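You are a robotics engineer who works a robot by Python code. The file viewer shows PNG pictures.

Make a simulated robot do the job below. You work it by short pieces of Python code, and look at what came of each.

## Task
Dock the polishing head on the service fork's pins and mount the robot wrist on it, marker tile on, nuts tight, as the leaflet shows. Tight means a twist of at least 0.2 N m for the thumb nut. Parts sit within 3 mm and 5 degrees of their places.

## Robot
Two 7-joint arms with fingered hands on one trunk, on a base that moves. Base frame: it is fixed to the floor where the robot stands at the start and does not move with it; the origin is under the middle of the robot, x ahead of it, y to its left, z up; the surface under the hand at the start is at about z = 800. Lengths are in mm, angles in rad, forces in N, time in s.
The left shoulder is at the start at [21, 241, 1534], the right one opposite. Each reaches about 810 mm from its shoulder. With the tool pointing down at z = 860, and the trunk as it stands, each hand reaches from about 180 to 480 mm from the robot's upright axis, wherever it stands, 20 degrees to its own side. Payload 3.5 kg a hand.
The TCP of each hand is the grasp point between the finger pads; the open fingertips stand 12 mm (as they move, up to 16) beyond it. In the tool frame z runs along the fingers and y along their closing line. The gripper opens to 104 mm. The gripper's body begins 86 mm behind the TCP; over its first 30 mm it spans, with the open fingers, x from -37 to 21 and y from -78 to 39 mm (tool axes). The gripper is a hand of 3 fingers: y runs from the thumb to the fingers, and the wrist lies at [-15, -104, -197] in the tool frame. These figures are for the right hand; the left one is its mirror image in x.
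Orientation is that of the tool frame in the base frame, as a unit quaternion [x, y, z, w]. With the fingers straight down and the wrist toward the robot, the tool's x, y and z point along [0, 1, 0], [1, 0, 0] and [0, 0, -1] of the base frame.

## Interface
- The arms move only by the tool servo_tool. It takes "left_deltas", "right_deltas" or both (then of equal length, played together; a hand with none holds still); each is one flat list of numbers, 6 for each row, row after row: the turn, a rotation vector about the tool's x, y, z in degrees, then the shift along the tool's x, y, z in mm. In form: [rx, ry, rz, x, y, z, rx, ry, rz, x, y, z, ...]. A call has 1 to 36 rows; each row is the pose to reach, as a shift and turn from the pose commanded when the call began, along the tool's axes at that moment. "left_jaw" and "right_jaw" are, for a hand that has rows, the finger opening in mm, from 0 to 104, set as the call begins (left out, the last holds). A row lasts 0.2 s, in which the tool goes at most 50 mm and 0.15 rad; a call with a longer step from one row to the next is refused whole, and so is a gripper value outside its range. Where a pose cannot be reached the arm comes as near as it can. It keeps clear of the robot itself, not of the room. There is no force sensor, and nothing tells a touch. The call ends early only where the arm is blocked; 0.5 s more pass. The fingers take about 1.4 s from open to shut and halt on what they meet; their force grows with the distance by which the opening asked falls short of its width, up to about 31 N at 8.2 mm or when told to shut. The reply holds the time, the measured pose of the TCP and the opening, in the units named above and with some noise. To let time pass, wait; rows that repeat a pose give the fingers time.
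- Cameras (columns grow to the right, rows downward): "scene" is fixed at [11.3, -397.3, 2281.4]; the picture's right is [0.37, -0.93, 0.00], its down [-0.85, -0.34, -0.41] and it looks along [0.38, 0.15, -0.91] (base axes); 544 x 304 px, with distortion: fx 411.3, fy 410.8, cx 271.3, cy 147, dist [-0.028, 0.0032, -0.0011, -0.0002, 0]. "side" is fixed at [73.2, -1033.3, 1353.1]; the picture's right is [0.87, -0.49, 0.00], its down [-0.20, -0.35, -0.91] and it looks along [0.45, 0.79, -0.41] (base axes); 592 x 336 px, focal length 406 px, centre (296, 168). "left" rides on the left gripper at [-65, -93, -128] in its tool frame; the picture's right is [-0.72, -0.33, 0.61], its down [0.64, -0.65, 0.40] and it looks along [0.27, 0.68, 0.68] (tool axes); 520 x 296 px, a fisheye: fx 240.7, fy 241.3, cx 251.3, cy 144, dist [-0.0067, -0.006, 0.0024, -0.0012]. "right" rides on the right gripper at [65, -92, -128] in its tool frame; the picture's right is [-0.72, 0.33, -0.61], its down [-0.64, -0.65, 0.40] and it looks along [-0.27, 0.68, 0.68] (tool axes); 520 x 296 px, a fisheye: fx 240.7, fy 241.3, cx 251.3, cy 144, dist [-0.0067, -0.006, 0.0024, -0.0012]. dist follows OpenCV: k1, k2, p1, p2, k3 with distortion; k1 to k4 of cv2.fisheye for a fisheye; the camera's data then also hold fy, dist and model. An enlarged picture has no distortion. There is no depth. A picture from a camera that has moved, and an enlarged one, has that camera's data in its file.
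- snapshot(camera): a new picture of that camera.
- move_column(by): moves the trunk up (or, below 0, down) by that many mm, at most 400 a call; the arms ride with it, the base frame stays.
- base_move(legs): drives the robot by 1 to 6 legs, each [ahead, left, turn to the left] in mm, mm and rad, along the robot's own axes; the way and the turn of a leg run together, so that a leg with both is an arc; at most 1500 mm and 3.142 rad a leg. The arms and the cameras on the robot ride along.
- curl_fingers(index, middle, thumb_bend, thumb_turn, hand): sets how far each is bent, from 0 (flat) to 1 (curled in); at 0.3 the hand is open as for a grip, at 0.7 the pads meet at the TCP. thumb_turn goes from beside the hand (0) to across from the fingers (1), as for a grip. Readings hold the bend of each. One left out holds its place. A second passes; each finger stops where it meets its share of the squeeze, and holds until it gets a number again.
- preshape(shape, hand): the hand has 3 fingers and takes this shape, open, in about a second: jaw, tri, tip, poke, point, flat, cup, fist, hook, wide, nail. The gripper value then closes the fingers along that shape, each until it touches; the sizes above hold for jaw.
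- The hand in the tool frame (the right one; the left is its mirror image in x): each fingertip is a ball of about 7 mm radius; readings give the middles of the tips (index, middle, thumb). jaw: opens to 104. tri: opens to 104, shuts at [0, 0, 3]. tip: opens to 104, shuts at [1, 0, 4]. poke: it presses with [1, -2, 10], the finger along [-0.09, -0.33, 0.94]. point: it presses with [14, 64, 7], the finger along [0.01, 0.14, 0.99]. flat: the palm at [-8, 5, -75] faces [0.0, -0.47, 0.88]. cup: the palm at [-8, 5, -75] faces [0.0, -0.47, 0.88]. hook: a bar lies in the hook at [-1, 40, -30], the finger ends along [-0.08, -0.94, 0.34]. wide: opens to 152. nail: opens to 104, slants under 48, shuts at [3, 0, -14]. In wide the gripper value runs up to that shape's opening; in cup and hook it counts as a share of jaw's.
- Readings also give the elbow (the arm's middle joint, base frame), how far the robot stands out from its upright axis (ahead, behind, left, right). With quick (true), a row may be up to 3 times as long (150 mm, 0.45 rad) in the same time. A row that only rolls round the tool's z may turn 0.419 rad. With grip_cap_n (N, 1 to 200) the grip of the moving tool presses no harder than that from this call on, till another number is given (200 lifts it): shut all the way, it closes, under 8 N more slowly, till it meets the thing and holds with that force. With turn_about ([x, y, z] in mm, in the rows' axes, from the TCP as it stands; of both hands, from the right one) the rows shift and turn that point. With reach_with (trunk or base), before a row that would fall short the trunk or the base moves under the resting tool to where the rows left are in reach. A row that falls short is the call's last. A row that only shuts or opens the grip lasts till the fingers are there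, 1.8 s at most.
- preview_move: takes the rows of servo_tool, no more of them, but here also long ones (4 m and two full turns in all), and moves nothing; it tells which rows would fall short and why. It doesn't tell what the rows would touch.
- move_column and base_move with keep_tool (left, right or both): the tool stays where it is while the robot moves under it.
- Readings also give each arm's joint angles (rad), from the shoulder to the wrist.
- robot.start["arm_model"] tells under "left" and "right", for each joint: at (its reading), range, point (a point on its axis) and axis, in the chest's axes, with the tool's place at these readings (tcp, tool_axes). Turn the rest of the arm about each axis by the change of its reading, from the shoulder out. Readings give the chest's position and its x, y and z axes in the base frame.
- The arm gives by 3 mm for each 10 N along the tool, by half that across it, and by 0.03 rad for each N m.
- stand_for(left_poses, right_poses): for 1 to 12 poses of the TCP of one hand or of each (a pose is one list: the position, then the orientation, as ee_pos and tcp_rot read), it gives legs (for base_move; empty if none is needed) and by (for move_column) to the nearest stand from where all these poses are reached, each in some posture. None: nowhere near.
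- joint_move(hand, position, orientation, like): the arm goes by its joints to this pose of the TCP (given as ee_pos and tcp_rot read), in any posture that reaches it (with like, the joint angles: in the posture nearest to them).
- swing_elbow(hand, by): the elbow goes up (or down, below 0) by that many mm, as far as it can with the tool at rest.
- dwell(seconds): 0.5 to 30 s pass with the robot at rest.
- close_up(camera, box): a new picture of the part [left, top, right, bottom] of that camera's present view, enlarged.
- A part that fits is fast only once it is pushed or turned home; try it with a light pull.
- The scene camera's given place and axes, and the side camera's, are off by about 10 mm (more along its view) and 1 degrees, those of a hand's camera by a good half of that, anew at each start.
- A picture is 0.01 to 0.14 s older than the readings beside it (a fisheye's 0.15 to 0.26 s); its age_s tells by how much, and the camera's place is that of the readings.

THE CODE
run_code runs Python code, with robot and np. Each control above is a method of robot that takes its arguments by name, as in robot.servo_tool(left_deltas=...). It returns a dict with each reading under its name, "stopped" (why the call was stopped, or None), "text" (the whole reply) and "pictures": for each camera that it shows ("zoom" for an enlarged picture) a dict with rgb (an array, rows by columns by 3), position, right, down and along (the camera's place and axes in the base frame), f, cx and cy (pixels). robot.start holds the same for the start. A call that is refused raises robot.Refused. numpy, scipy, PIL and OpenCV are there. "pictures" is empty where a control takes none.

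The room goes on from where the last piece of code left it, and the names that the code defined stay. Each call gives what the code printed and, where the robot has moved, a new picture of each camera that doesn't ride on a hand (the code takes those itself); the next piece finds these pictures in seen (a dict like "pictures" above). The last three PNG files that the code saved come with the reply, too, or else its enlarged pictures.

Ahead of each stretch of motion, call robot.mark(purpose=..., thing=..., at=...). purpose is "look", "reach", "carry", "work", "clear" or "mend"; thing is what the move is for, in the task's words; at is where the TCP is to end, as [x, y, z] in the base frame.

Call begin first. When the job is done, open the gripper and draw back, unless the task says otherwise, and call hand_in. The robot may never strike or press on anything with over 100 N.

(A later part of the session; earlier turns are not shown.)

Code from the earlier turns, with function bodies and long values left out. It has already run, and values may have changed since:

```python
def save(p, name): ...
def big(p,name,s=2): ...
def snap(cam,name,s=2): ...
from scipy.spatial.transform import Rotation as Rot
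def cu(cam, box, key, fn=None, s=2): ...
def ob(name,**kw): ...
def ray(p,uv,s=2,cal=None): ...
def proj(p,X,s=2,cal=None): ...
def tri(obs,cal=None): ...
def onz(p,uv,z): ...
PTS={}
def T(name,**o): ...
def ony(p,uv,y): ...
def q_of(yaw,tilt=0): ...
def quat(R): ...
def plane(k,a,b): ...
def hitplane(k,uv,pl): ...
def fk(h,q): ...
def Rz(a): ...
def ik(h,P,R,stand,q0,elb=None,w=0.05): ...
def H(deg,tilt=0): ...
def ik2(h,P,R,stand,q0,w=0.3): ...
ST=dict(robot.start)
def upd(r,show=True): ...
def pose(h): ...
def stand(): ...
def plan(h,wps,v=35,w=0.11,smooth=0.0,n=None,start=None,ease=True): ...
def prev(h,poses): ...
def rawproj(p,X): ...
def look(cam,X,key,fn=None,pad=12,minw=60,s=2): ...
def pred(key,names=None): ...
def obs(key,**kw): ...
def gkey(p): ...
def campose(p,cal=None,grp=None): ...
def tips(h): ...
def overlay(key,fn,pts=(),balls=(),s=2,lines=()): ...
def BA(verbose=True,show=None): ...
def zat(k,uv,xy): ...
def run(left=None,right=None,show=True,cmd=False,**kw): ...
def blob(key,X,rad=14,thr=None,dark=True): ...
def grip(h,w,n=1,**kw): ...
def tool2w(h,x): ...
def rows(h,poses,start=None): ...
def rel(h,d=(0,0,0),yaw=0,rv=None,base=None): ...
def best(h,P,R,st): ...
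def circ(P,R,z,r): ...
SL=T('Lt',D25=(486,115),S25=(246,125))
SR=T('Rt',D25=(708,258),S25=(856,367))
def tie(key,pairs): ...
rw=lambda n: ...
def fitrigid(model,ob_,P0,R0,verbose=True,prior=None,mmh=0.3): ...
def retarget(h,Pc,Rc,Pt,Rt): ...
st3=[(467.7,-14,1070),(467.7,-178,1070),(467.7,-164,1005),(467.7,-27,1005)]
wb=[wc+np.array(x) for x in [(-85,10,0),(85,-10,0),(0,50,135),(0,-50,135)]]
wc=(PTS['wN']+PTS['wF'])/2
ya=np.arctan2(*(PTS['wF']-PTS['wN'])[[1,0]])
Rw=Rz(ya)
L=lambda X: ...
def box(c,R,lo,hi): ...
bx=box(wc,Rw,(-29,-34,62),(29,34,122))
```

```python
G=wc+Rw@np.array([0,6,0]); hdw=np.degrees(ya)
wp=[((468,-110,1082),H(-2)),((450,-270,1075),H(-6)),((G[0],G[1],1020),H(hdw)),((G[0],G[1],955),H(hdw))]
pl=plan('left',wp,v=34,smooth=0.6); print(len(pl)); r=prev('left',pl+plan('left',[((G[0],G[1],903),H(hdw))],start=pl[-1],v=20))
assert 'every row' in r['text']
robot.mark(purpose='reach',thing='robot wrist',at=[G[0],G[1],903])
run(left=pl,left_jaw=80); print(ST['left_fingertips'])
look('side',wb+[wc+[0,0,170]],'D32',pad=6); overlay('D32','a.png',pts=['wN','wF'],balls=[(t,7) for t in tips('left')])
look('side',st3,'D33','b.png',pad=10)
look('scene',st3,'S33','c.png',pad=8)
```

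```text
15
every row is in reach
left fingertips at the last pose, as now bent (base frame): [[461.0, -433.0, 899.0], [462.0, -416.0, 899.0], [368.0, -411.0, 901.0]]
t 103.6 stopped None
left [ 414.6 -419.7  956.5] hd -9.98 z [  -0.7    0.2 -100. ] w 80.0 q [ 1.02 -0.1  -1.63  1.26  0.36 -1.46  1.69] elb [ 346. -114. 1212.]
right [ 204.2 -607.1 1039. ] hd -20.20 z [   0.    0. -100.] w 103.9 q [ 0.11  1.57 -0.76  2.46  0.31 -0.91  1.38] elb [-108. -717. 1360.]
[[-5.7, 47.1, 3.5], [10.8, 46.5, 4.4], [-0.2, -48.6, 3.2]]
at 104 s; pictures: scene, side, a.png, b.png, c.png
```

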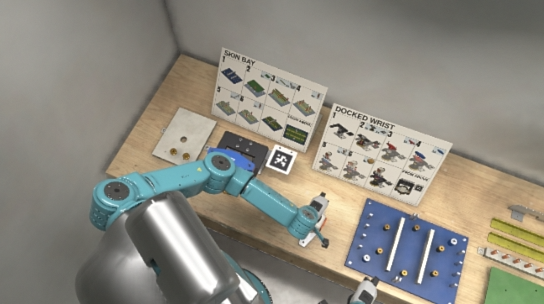

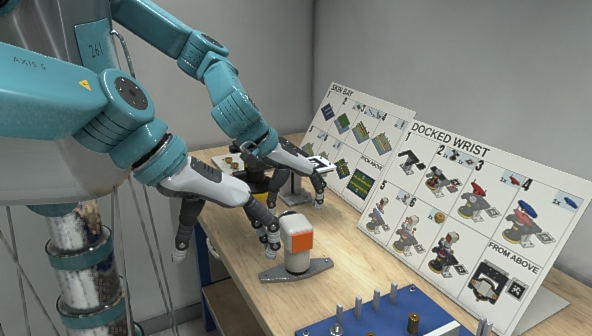

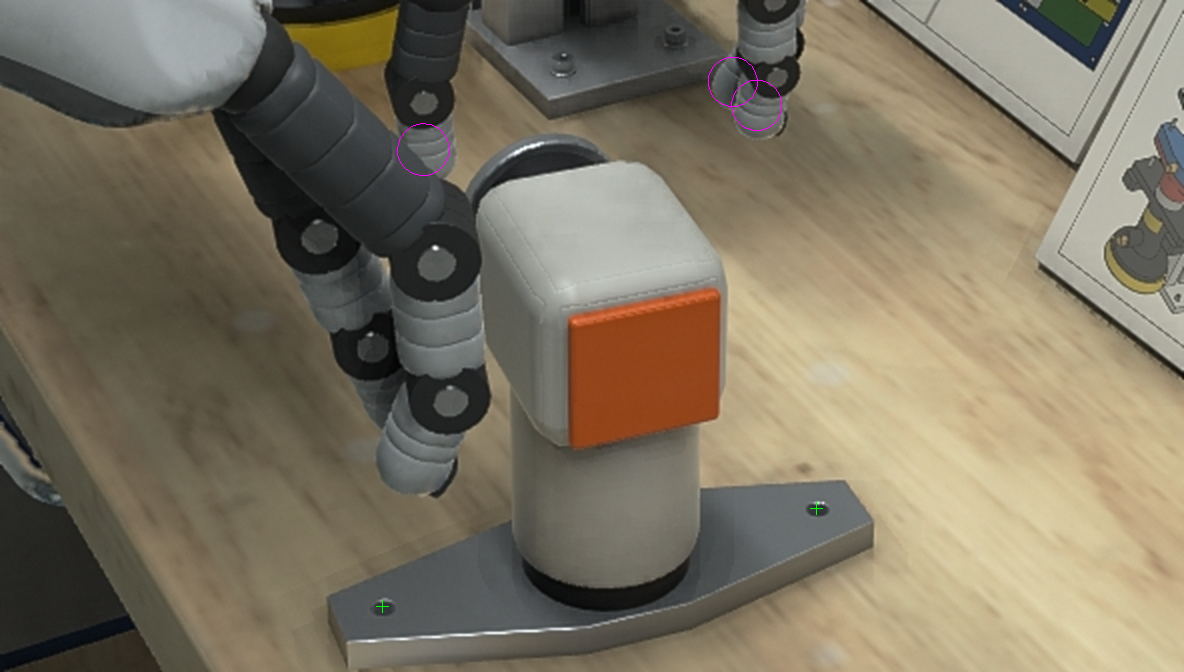

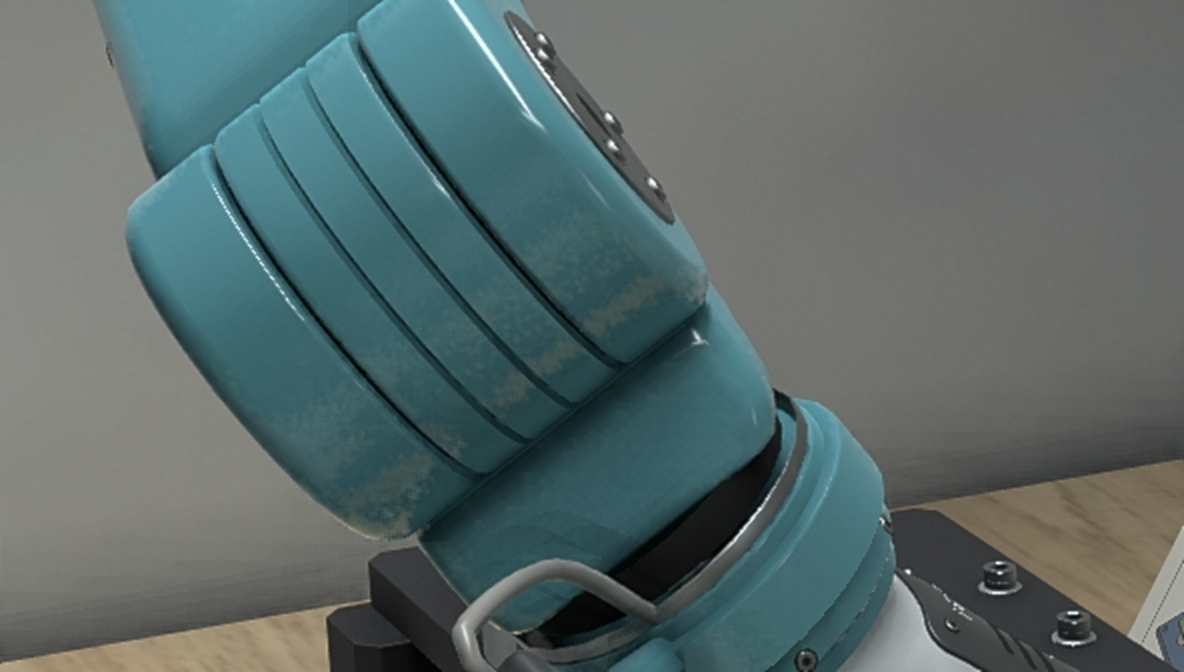

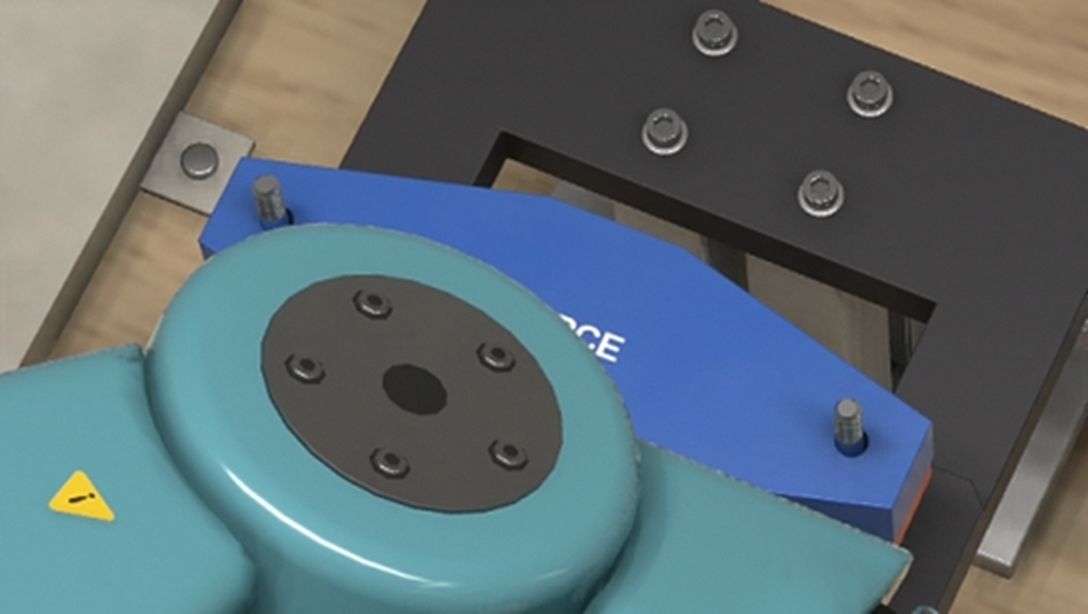

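```python
run(left=plan('left',[((G[0]-0.3,G[1],903.5),H(hdw))],v=15))
grip('left',0)
look('side',wb+[wc+[0,0,150]],'D34',pad=6); overlay('D34','a.png',pts=['wN','wF'],balls=[(t,7) for t in tips('left')])
wp=[((G[0],G[1],1000),H(hdw-3)),((432,-330,1165),H(-45)),((455,-200,1185),H(-75)),((474,-96.2,1185),H(-91.4)),((474,-96.2,1172),H(-91.4))]
pl=plan('left',wp,v=26,w=0.1,smooth=0.7); print(len(pl)); r=prev('left',pl); print(np.array([p for p,_ in pl]))
```

```text
t 105.4 stopped None
left [ 418.8 -419.6  902.2] hd -9.49 z [   0.6   -0.  -100. ] w 80.0 q [ 0.9  -0.16 -1.62  1.06  0.25 -1.33  1.68] elb [ 318. -122. 1187.]
right [ 204.3 -607.  1039. ] hd -20.20 z [   0.    0. -100.] w 103.9 q [ 0.11  1.58 -0.76  2.46  0.31 -0.91  1.38] elb [-111. -717. 1362.]
t 107.1 stopped None
left [ 419.2 -419.7  902.2] hd -9.49 z [   0.6   -0.  -100. ] w 53.1 q [ 0.9  -0.16 -1.62  1.06  0.25 -1.33  1.68] elb [ 319. -122. 1188.]
right [ 204.4 -607.1 1038.9] hd -20.20 z [   0.    0. -100.] w 103.9 q [ 0.11  1.58 -0.76  2.46  0.31 -0.91  1.38] elb [-111. -717. 1362.]
[[-6.3, 32.4, 4.3], [11.1, 32.6, 4.0], [0.4, -35.8, 2.7]] [0.51, 0.5, 0.48, 1.0]
23
every row is in reach
left fingertips at the last pose, as now bent (base frame): [[467.0, -128.0, 1168.0], [484.0, -128.0, 1168.0], [474.0, -60.0, 1169.0]]
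[[ 418.95 -419.75  910.79]
 [ 418.45 -419.86  927.96]
 [ 417.71 -420.    953.72]
 [ 417.09 -419.6   979.34]
 [ 417.36 -415.39 1003.97]
 [ 418.97 -405.3  1027.08]
 [ 421.07 -393.12 1049.65]
 [ 423.21 -380.8  1072.19]
 [ 425.34 -368.46 1094.72]
 [ 427.48 -356.13 1117.24]
 [ 429.65 -343.59 1139.46]
 [ 432.25 -328.69 1158.06]
 [ 435.92 -307.88 1167.66]
 [ 440.19 -283.7  1172.11]
 [ 444.54 -259.1  1175.91]
 [ 448.9  -234.48 1179.67]
 [ 453.29 -209.78 1183.  ]
 [ 457.8  -184.76 1184.7 ]
 [ 462.42 -159.47 1184.99]
 [ 467.04 -134.23 1184.89]
 [ 471.25 -111.22 1182.5 ]
 [ 473.24 -100.36 1176.36]
 [ 474.    -96.2  1172.  ]]
at 107 s; pictures: scene, side, a.png
```

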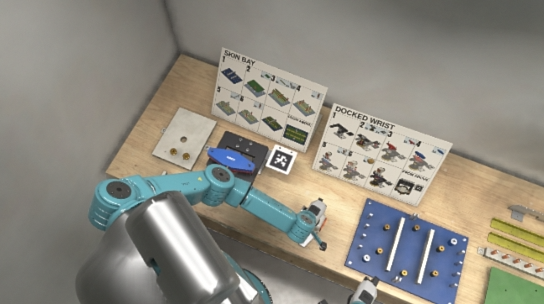

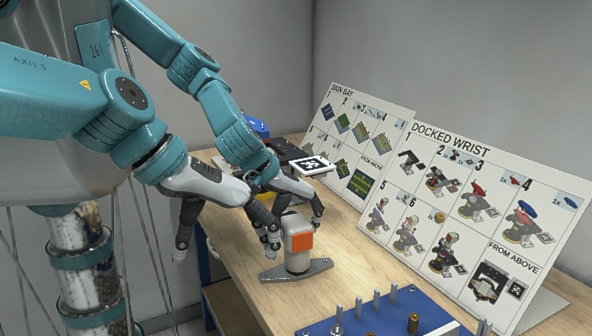

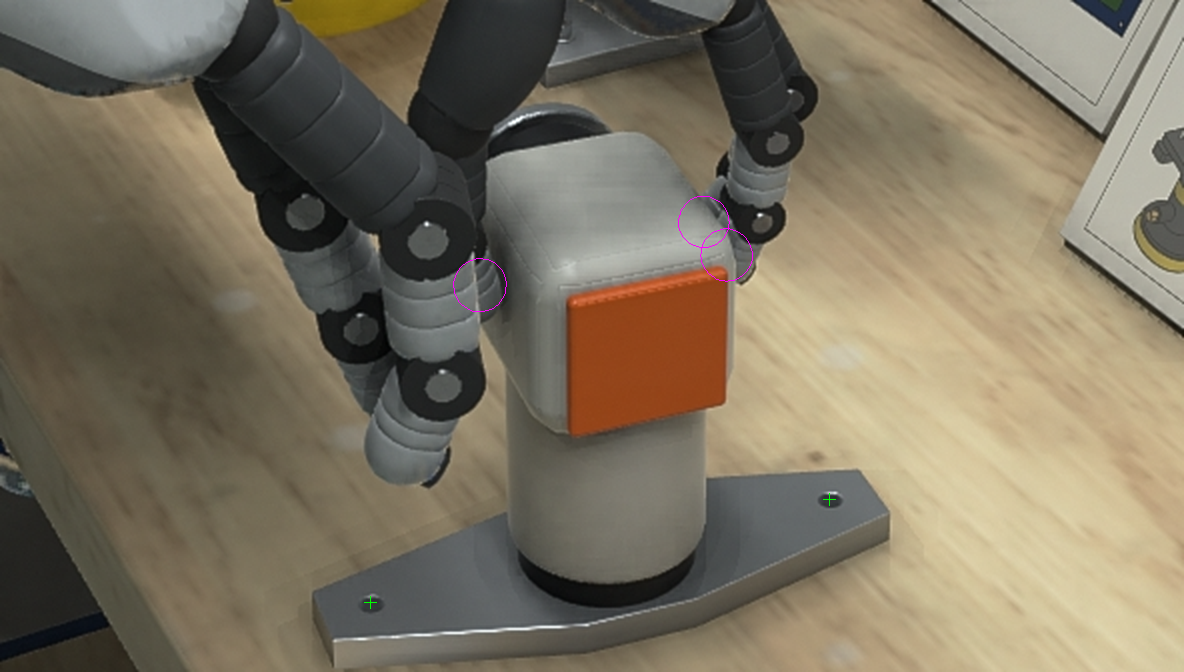

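```python
P,R=pose('left')
wp=[((P[0],P[1],1000),H(hdw-3)),((432,-330,1165),H(-45)),((455,-200,1185),H(-75)),((474,-98.5,1185),H(-91.3)),((474,-98.5,1169),H(-91.3))]
pl=plan('left',wp,v=26,w=0.1,smooth=0.6); r=prev('left',pl)
assert 'every row' in r['text']
robot.mark(purpose='carry',thing='robot wrist',at=[474,-98.5,1137])
run(left=pl); print(ST['left_fingertips'])
st4=[(467.7,-14,1075),(467.7,-178,1075),(467.7,-164,1025),(467.7,-96,1195)]
look('side',st4,'D35','a.png',pad=6)
look('scene',st4,'S35','b.png',pad=8)
snap('left','c.png')
```

```text
every row is in reach
left fingertips at the last pose, as now bent (base frame): [[467.0, -130.0, 1165.0], [484.0, -131.0, 1165.0], [474.0, -62.0, 1166.0]]
t 112.2 stopped None
left [ 473.6  -97.6 1168.7] hd -91.49 z [  -0.6    0.4 -100. ] w 43.7 q [ 1.13  1.22 -1.06  2.02  1.77 -1.13 -0.53] elb [ 342.  241. 1336.]
right [ 204.8 -607.  1038.8] hd -20.20 z [  -0.2   -0.1 -100. ] w 103.9 q [ 0.11  1.57 -0.76  2.46  0.3  -0.91  1.38] elb [-111. -717. 1363.]
[[-4.7, 32.0, 3.7], [11.1, 32.6, 4.0], [0.7, -35.0, 2.5]]
at 112 s; pictures: scene, side, a.png, b.png, c.png
```

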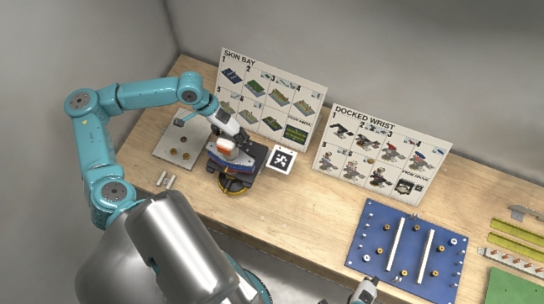

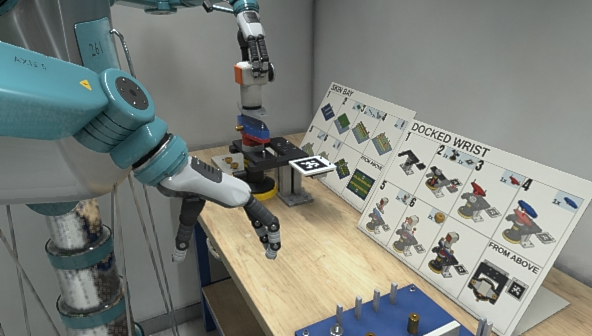

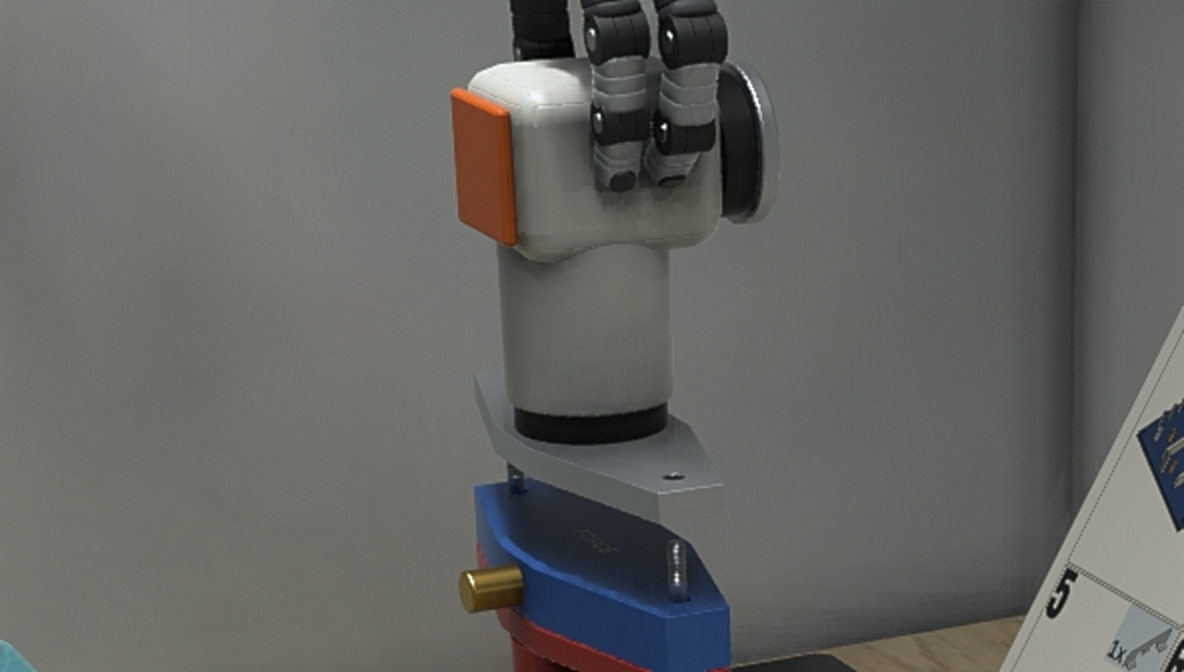

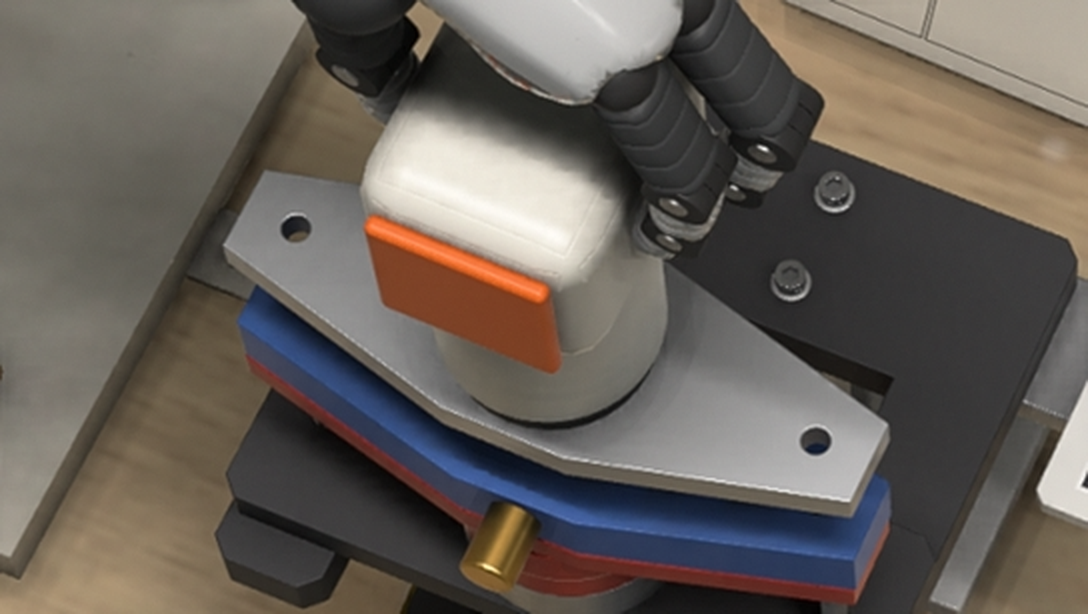

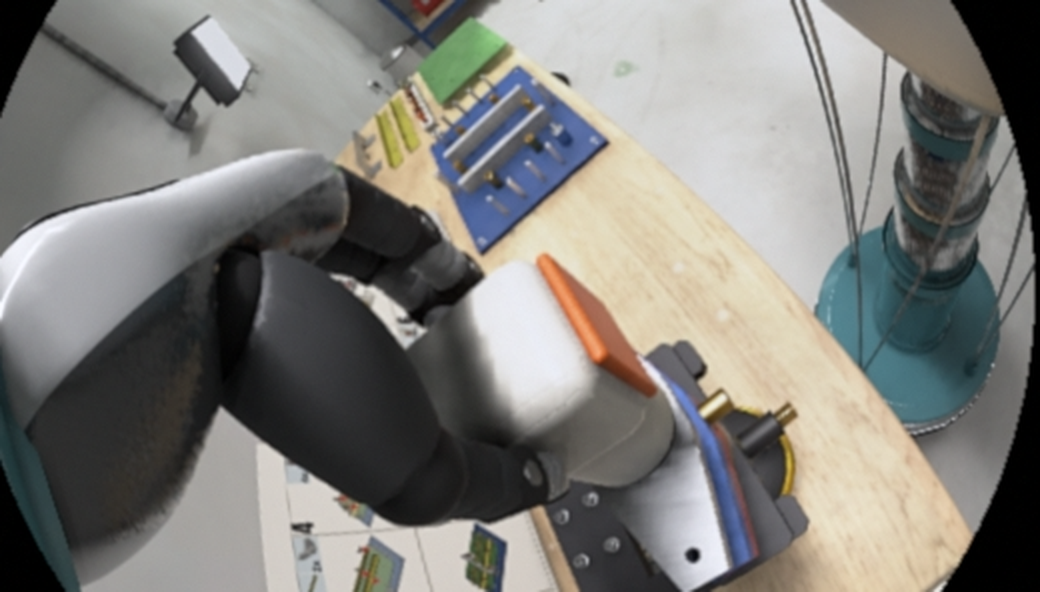

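```python
WR=dict(hL=(0,68.2,0),hR=(0,-68.2,0),cNR=(-10.9,-82.1,0),cFR=(10.9,-82.1,0),cFL=(10.9,82.1,0),cNL=(-10.9,82.1,0),oTL=(-32.2,20.4,107),oTR=(-32.2,-20.4,107),oBR=(-32.2,-20.4,66.8))
ob_={'S35':dict(hL=(296,227),hR=(815,440),cFL=(267,170),cNL=(223,244),cNR=(851,503),cFR=(888,426),oTL=(372,221),oTR=(541,293),oBR=(555,367)),'D35':dict(hR=(673,475),cNR=(659,494),cFR=(722,485),cNL=(474,377),oTL=(456,93),oTR=(504,113),oBR=(510,241))}
Pw,Rw2=fitrigid(WR,ob_,np.array([468,-96,1076.]),Rz(np.radians(-1.4)))
print(onz('S33',(265,186),1054.3),onz('S33',(848,408),1054.3),SL,SR)
SL2=onz('S33',(265,186),1054.3); SR2=T('Rt',S33=(848,408),D35=(676,541))
eL=SL2-(Pw+Rw2@[0,68.2,-9.4]); eR=SR2-(Pw+Rw2@[0,-68.2,-9.4]); print(eL,eR)
```

```text
P [ 468.64  -97.25 1075.08] yaw -2.13 up [-0.11 -0.21] res 3.1 sd [0.13 0.13 0.11] [0.17 0.17 0.29]
   S35 {'hL': [1.0, 1.0], 'hR': [1.0, 2.0], 'cFL': [-1.0, -0.0], 'cNL': [1.0, 1.0], 'cNR': [-1.0, 0.0], 'cFR': [1.0, -1.0], 'oTL': [-1.0, 1.0], 'oTR': [-1.0, -1.0], 'oBR': [-2.0, -1.0]}
   D35 {'hR': [1.0, 4.0], 'cNR': [-0.0, 1.0], 'cFR': [3.0, 0.0], 'cNL': [1.0, -4.0], 'oTL': [1.0, -3.0], 'oTR': [-1.0, -2.0], 'oBR': [-0.0, 2.0]}
[ 468.21  -27.77 1054.3 ] [ 466.86 -164.   1054.3 ] [ 469.58  -27.8  1054.21] [ 466.31 -164.21 1054.46]
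Rt [ 466.79 -163.98 1054.3 ] {'S33': 0.3, 'D35': 0.2}
[ -2.98   1.29 -11.63] [  0.66   1.39 -11.13]
at 112 s; pictures: none, as the robot has not moved
```

```python
SL,SR=SL2,SR2; SC=(SL+SR)/2; YS=np.degrees(np.arctan2(*(SL-SR)[[1,0]]))-90; print(SC,YS)
tg=retarget('left',Pw,Rw2,np.array([SC[0],SC[1],1054.3+3+9.4]),Rz(np.radians(YS))); print(tg[0])
run(left=plan('left',[tg],n=4))
look('side',st4,'D36','a.png',pad=6)
look('scene',st4,'S36','b.png',pad=8)
```

```text
[ 467.5   -95.87 1054.3 ] -0.6001752427065838
[ 472.63  -95.75 1160.31]
t 113.2 stopped None
left [ 473.3  -95.9 1159. ] hd -89.88 z [  -0.4   -0.4 -100. ] w 43.7 q [ 1.11  1.23 -1.07  2.04  1.75 -1.09 -0.51] elb [ 340.  245. 1334.]
right [ 204.7 -606.9 1038.8] hd -20.20 z [  -0.2   -0.1 -100. ] w 103.9 q [ 0.11  1.57 -0.76  2.46  0.3  -0.91  1.38] elb [-111. -717. 1363.]
at 113 s; pictures: scene, side, a.png, b.png
```

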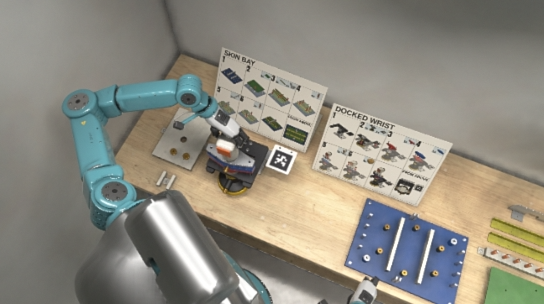

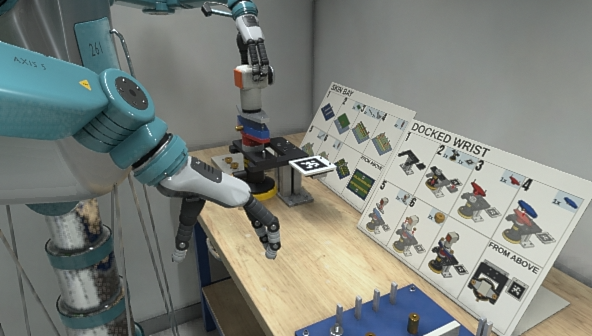

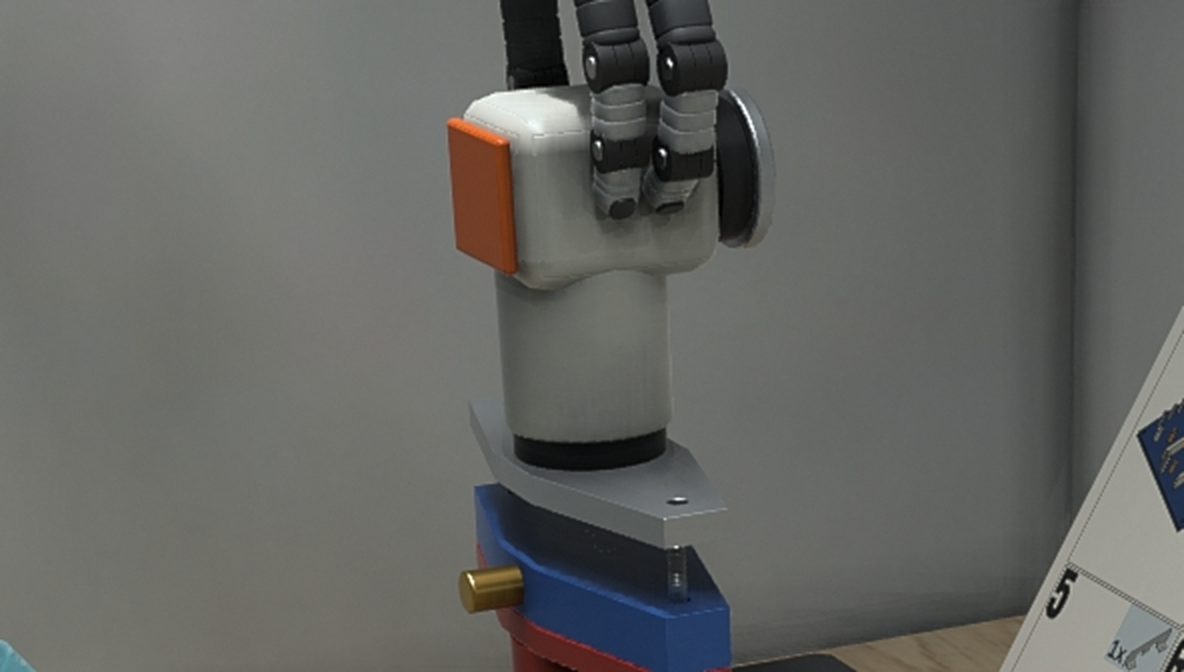

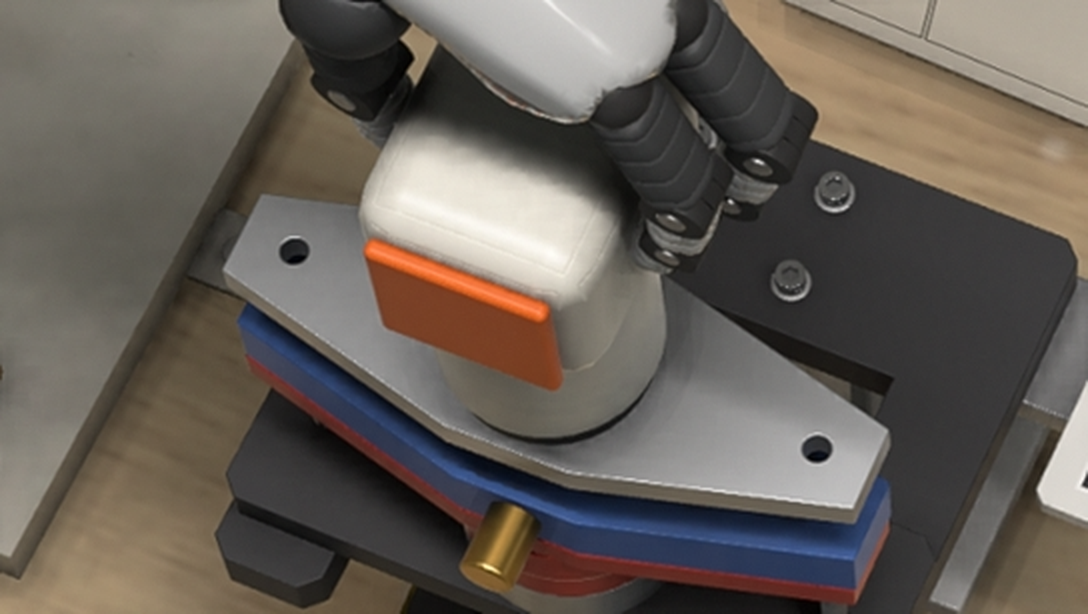

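```python
ob_={'S36':dict(hL=(293,251),hR=(817,448),cFL=(262,194),cNL=(222,269),cNR=(854,510),cFR=(889,432),oTL=(371,246),oTR=(543,314),oBR=(557,386)),'D36':dict(hR=(677,501),cNR=(665,518),cFR=(727,508),cNL=(470,403),oTL=(452,122),oTR=(503,143),oBR=(511,269))}
Pw,Rw2=fitrigid(WR,ob_,Pw,Rw2)
eL=SL-(Pw+Rw2@[0,68.2,-9.4]); eR=SR-(Pw+Rw2@[0,-68.2,-9.4]); print(eL,eR)
if max(np.hypot(*eL[:2]),np.hypot(*eR[:2]))<1.6:
    d=(eL+eR)/2
    t1=rel('left',(d[0],d[1],-1)); t2=(t1[0]-[0,0,10],t1[1])
    run(left=plan('left',[t1],n=1)+plan('left',[t2],start=t1,v=3)); print(ST['left_fingertips'])
    look('side',st4,'D37','a.png',pad=6)
    look('scene',st4,'S37','b.png',pad=8)
```

```text
P [ 468.18  -96.77 1066.62] yaw -0.56 up [-0.66  0.05] res 3.0 sd [0.14 0.15 0.11] [0.18 0.17 0.32]
   S36 {'hL': [2.0, 0.0], 'hR': [0.0, 2.0], 'cFL': [-0.0, -0.0], 'cNL': [1.0, 1.0], 'cNR': [-0.0, 0.0], 'cFR': [0.0, -1.0], 'oTL': [0.0, 1.0], 'oTR': [-2.0, -2.0], 'oBR': [-2.0, -2.0]}
   D36 {'hR': [1.0, 2.0], 'cNR': [-0.0, 2.0], 'cFR': [2.0, 1.0], 'cNL': [-1.0, -4.0], 'oTL': [1.0, -3.0], 'oTR': [-2.0, -3.0], 'oBR': [-1.0, 2.0]}
[-0.74  0.81 -2.87] [-0.84  1.   -2.97]
t 114.9 stopped None
left [ 472.7  -95.7 1150.1] hd -89.88 z [  -0.4   -0.4 -100. ] w 43.7 q [ 1.08  1.23 -1.08  2.04  1.74 -1.07 -0.53] elb [ 338.  244. 1330.]
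right [ 204.7 -607.  1038.8] hd -20.20 z [  -0.2   -0.1 -100. ] w 103.9 q [ 0.11  1.57 -0.76  2.46  0.3  -0.91  1.38] elb [-111. -717. 1363.]
[[-4.7, 32.0, 3.7], [11.1, 32.6, 4.0], [0.7, -35.0, 2.5]]
at 115 s; pictures: scene, side, a.png, b.png
```

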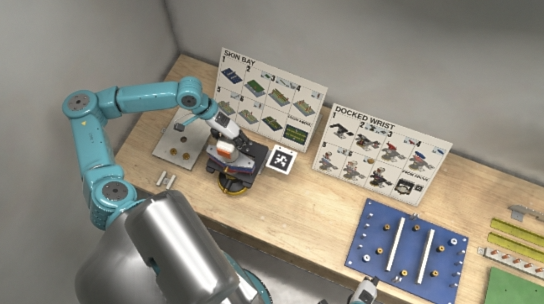

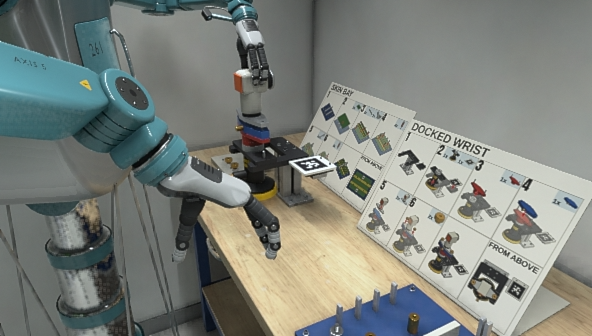

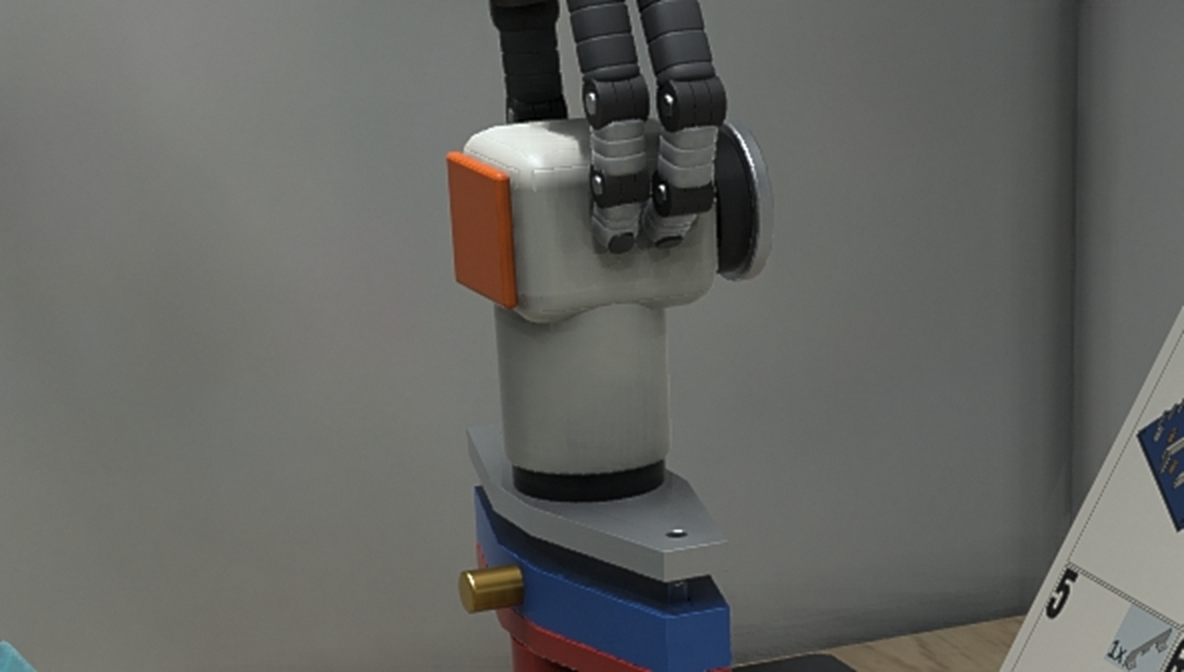

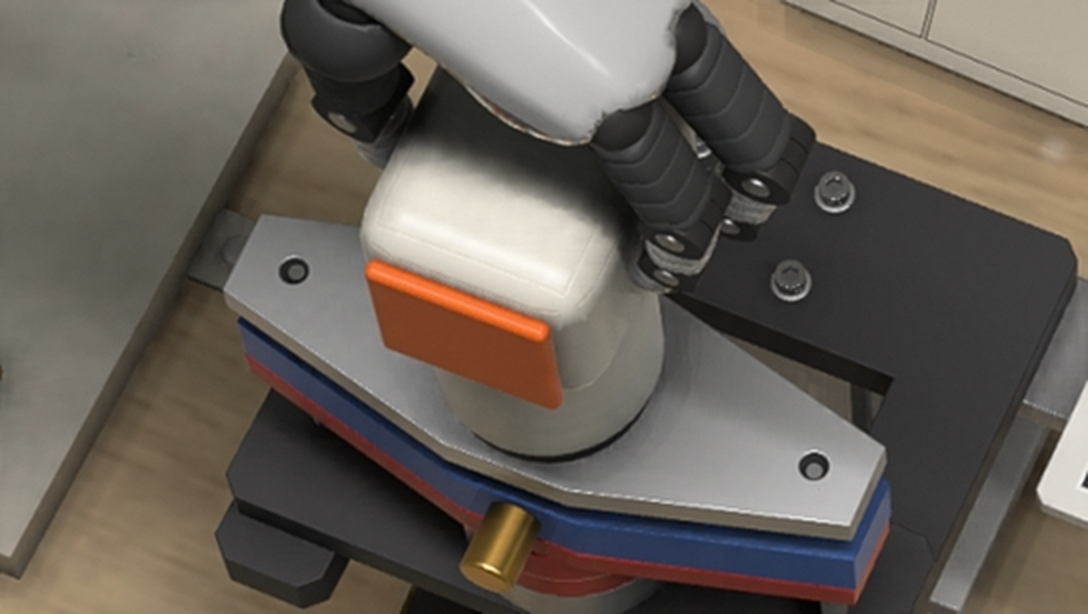

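```python
run(left=plan('left',[rel('left',(0,0,-13.3))],v=4.5)); print(ST['left_fingertips'])
look('side',[(467.7,-14,1055),(467.7,-178,1055),(467.7,-164,1005)],'D38','a.png',pad=8)
look('side',['n1','n2',(489,117,817),(489,172,817)],'D39','b.png',pad=8,minw=40)
look('scene',['n1','n2',(489,117,817),(489,172,817)],'S39','c.png',pad=8,minw=40); pred('D39',['n1','n2']); pred('S39',['n1','n2'])
```

```text
t 116.3 stopped None
left [ 472.6  -95.8 1137.7] hd -89.89 z [  -0.2   -0.4 -100. ] w 43.7 q [ 1.06  1.23 -1.09  2.03  1.72 -1.04 -0.54] elb [ 336.  248. 1328.]
right [ 204.6 -607.2 1038.7] hd -20.20 z [  -0.2   -0.1 -100. ] w 103.9 q [ 0.11  1.57 -0.76  2.46  0.3  -0.91  1.38] elb [-111. -717. 1363.]
[[-4.7, 32.0, 3.7], [11.1, 32.6, 4.0], [0.7, -35.0, 2.5]]
D39 f 5241.2 {'n1': (525, 212), 'n2': (686, 354)}
S39 f 5476.2 {'n1': (387, 238), 'n2': (729, 361)}
at 116 s; pictures: scene, side, a.png, b.png, c.png
```

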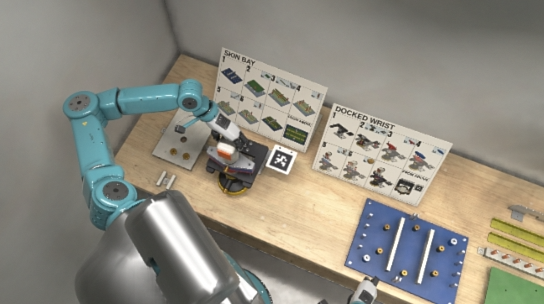

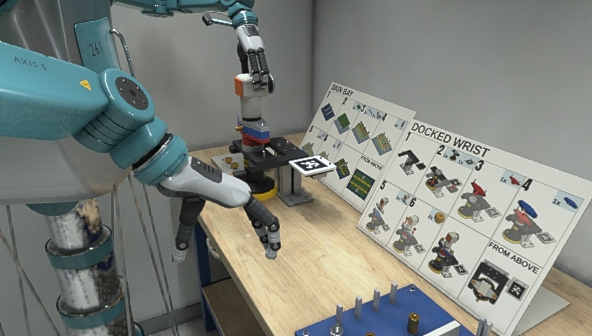

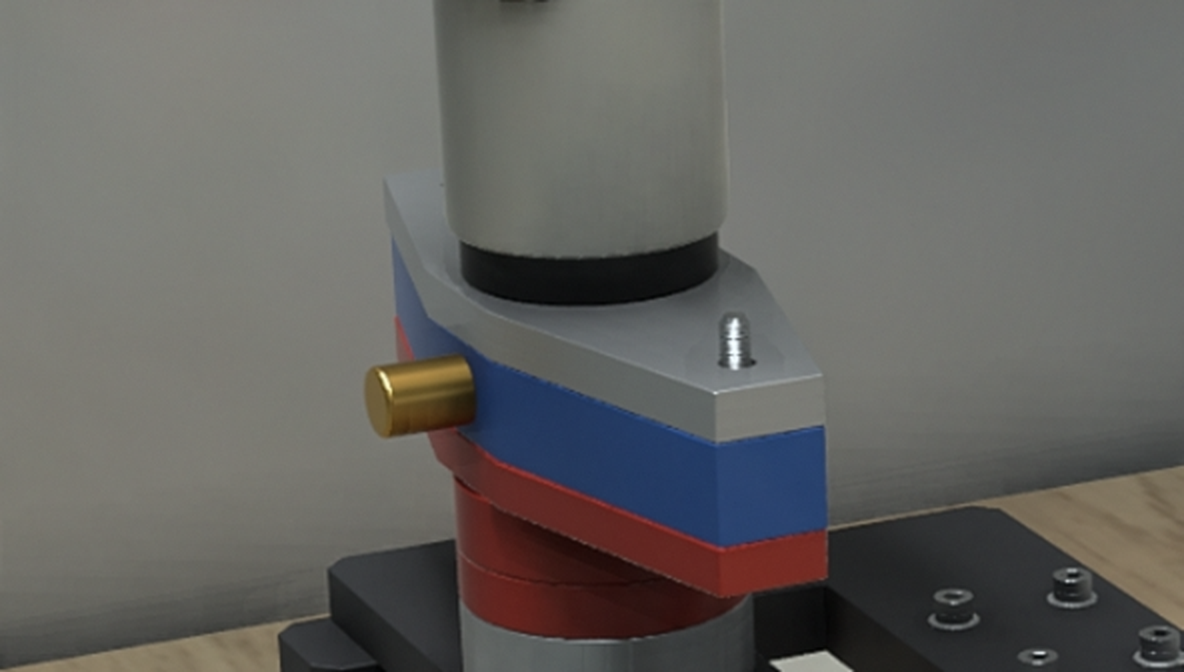

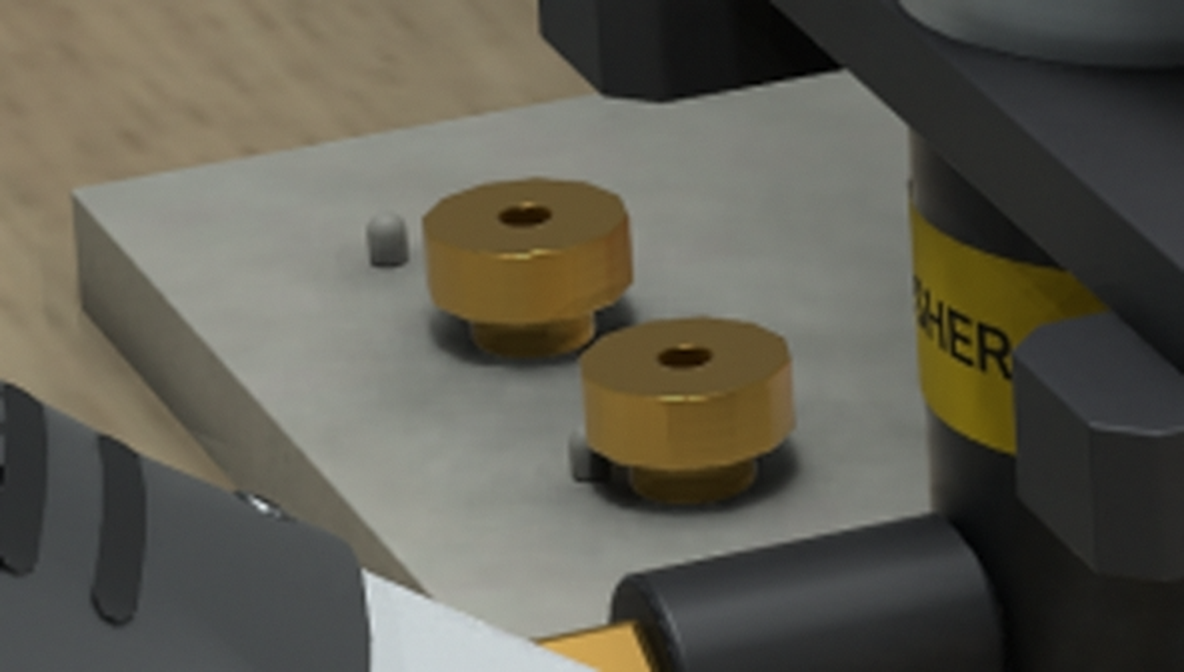

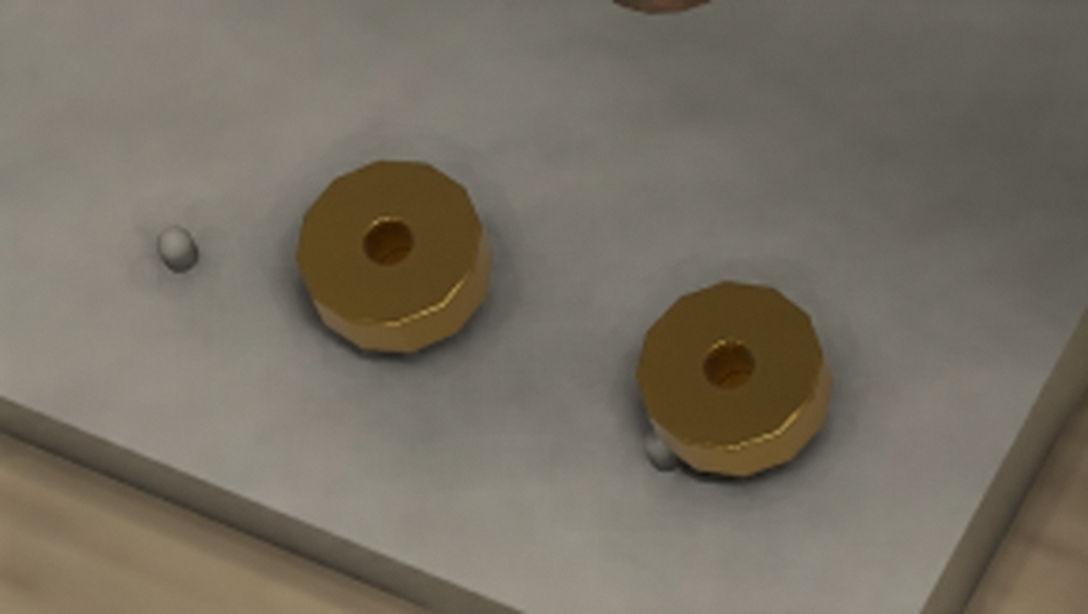

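```python
N1=T('n1',D39=(524,213),S39=(388,241)); N2=T('n2',D39=(685,355),S39=(729,364))
def nutlines(c,top=0): return [circ(c,np.eye(3),0,13.6),circ(c,np.eye(3),-10,13.6),circ(c,np.eye(3),-17.5,8)]
overlay('D39','a.png',lines=nutlines(N1)+nutlines(N2))
print(T('peg2',D39=(586,478),S39=(664,455)),T('peg1',D39=(388,262),S39=(180,255)))
robot.mark(purpose='clear',thing='robot wrist',at=[473,-96,1190])
grip('left',74)
def RN(h,hd,roll=20,pitch=0):
    s=-1 if h=='left' else 1
    return Rz(np.radians(hd))@Rot.from_rotvec([s*np.radians(roll),0,0]).as_matrix()@Rot.from_rotvec([0,-np.radians(pitch),0]).as_matrix()@H(0)
CN={'left':np.array([2.0,0.5,3.7]),'right':np.array([-2.0,0.5,3.7])}
def nutpose(h,c,hd,roll=20,pitch=0):
    R=RN(h,hd,roll,pitch); return (np.array(c,float)-R@CN[h],R)
g1=N1-[0,0,5]
P,R=pose('left')
wp=[(P+[0,3,55],R),((480,30,1185),RN('left',-65,5)),((488,150,1030),RN('left',-20,15)),nutpose('left',g1+[0,0,90],0),nutpose('left',g1+[0,0,40],0)]
pl=plan('left',wp,v=34,w=0.13,smooth=0.5); print(len(pl)); r=prev('left',pl+plan('left',[nutpose('left',g1,0)],start=pl[-1]))
q=np.array(ST['left_joint angles'])
for P,R in pl[::2]:
    q,e,pts,m=ik2('left',P,R,stand(),q); print(P.round(),q,round(m,2),pts[3].round(),pts[5].round())
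```

```text
n1 [489.11 171.52 834.92] {'D39': 0.2, 'S39': 0.2}
n2 [489.93 117.07 834.79] {'D39': 0.5, 'S39': 0.4}
peg2 [479.11 125.73 816.96] {'D39': 1.8, 'S39': 1.5}
peg1 [481.7  205.65 817.23] {'D39': 0.2, 'S39': 0.2}
[479.11 125.73 816.96] [481.7  205.65 817.23]
t 117.5 stopped None
left [ 471.1  -94.4 1135.8] hd -89.77 z [  -0.4   -0.4 -100. ] w 78.2 q [ 1.05  1.23 -1.09  2.03  1.72 -1.04 -0.55] elb [ 337.  243. 1329.]
right [ 204.3 -607.  1038.8] hd -20.20 z [   0.    0. -100.] w 103.9 q [ 0.11  1.57 -0.76  2.46  0.3  -0.91  1.38] elb [-111. -717. 1363.]
[[-5.8, 45.1, 3.5], [12.2, 45.6, 4.0], [0.0, -46.2, 3.3]] [0.4, 0.4, 0.41, 0.99]
19
every row is in reach
left fingertips at the last pose, as now bent (base frame): [[534.0, 163.0, 833.0], [535.0, 180.0, 827.0], [443.0, 169.0, 832.0]]
[ 471.  -94. 1146.] [ 1.05  1.24 -1.09  2.04  1.74 -1.05 -0.54] 0.47 [ 336.  247. 1331.] [ 487.   12. 1343.]
[ 472.  -79. 1187.] [ 1.12  1.29 -1.04  2.05  1.81 -1.13 -0.5 ] 0.46 [ 329.  256. 1347.] [ 485.   27. 1384.]
[ 476.  -19. 1187.] [ 1.08  1.51 -1.06  2.08  1.89 -1.03 -0.47] 0.44 [ 280.  292. 1373.] [ 474.   90. 1383.]
[ 481.   38. 1172.] [ 1.04  1.69 -1.14  2.06  1.95 -0.89 -0.46] 0.45 [ 236.  311. 1397.] [ 461.  147. 1367.]
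[ 483.   75. 1126.] [ 0.97  1.78 -1.29  2.04  1.96 -0.65 -0.42] 0.47 [ 215.  317. 1408.] [ 444.  185. 1317.]
[ 485.  112. 1079.] [ 0.91  1.81 -1.44  1.98  1.99 -0.42 -0.37] 0.54 [ 209.  318. 1410.] [ 428.  218. 1267.]
[ 488.  147. 1030.] [ 0.87  1.77 -1.59  1.88  2.09 -0.22 -0.34] 0.63 [ 215.  318. 1401.] [ 413.  244. 1217.]
[488. 162. 969.] [ 0.61  1.66 -1.55  1.77  1.42  0.07  0.49] 0.75 [ 241.  310. 1378.] [ 395.  252. 1152.]
[489. 171. 906.] [ 0.54  1.49 -1.63  1.59  1.79  0.24  0.26] 0.92 [ 262.  297. 1334.] [ 384.  252. 1086.]
[489. 171. 874.] [ 0.51  1.39 -1.65  1.47  1.68  0.29  0.38] 0.92 [ 271.  287. 1308.] [ 384.  253. 1054.]
at 118 s; pictures: scene, side, a.png
```

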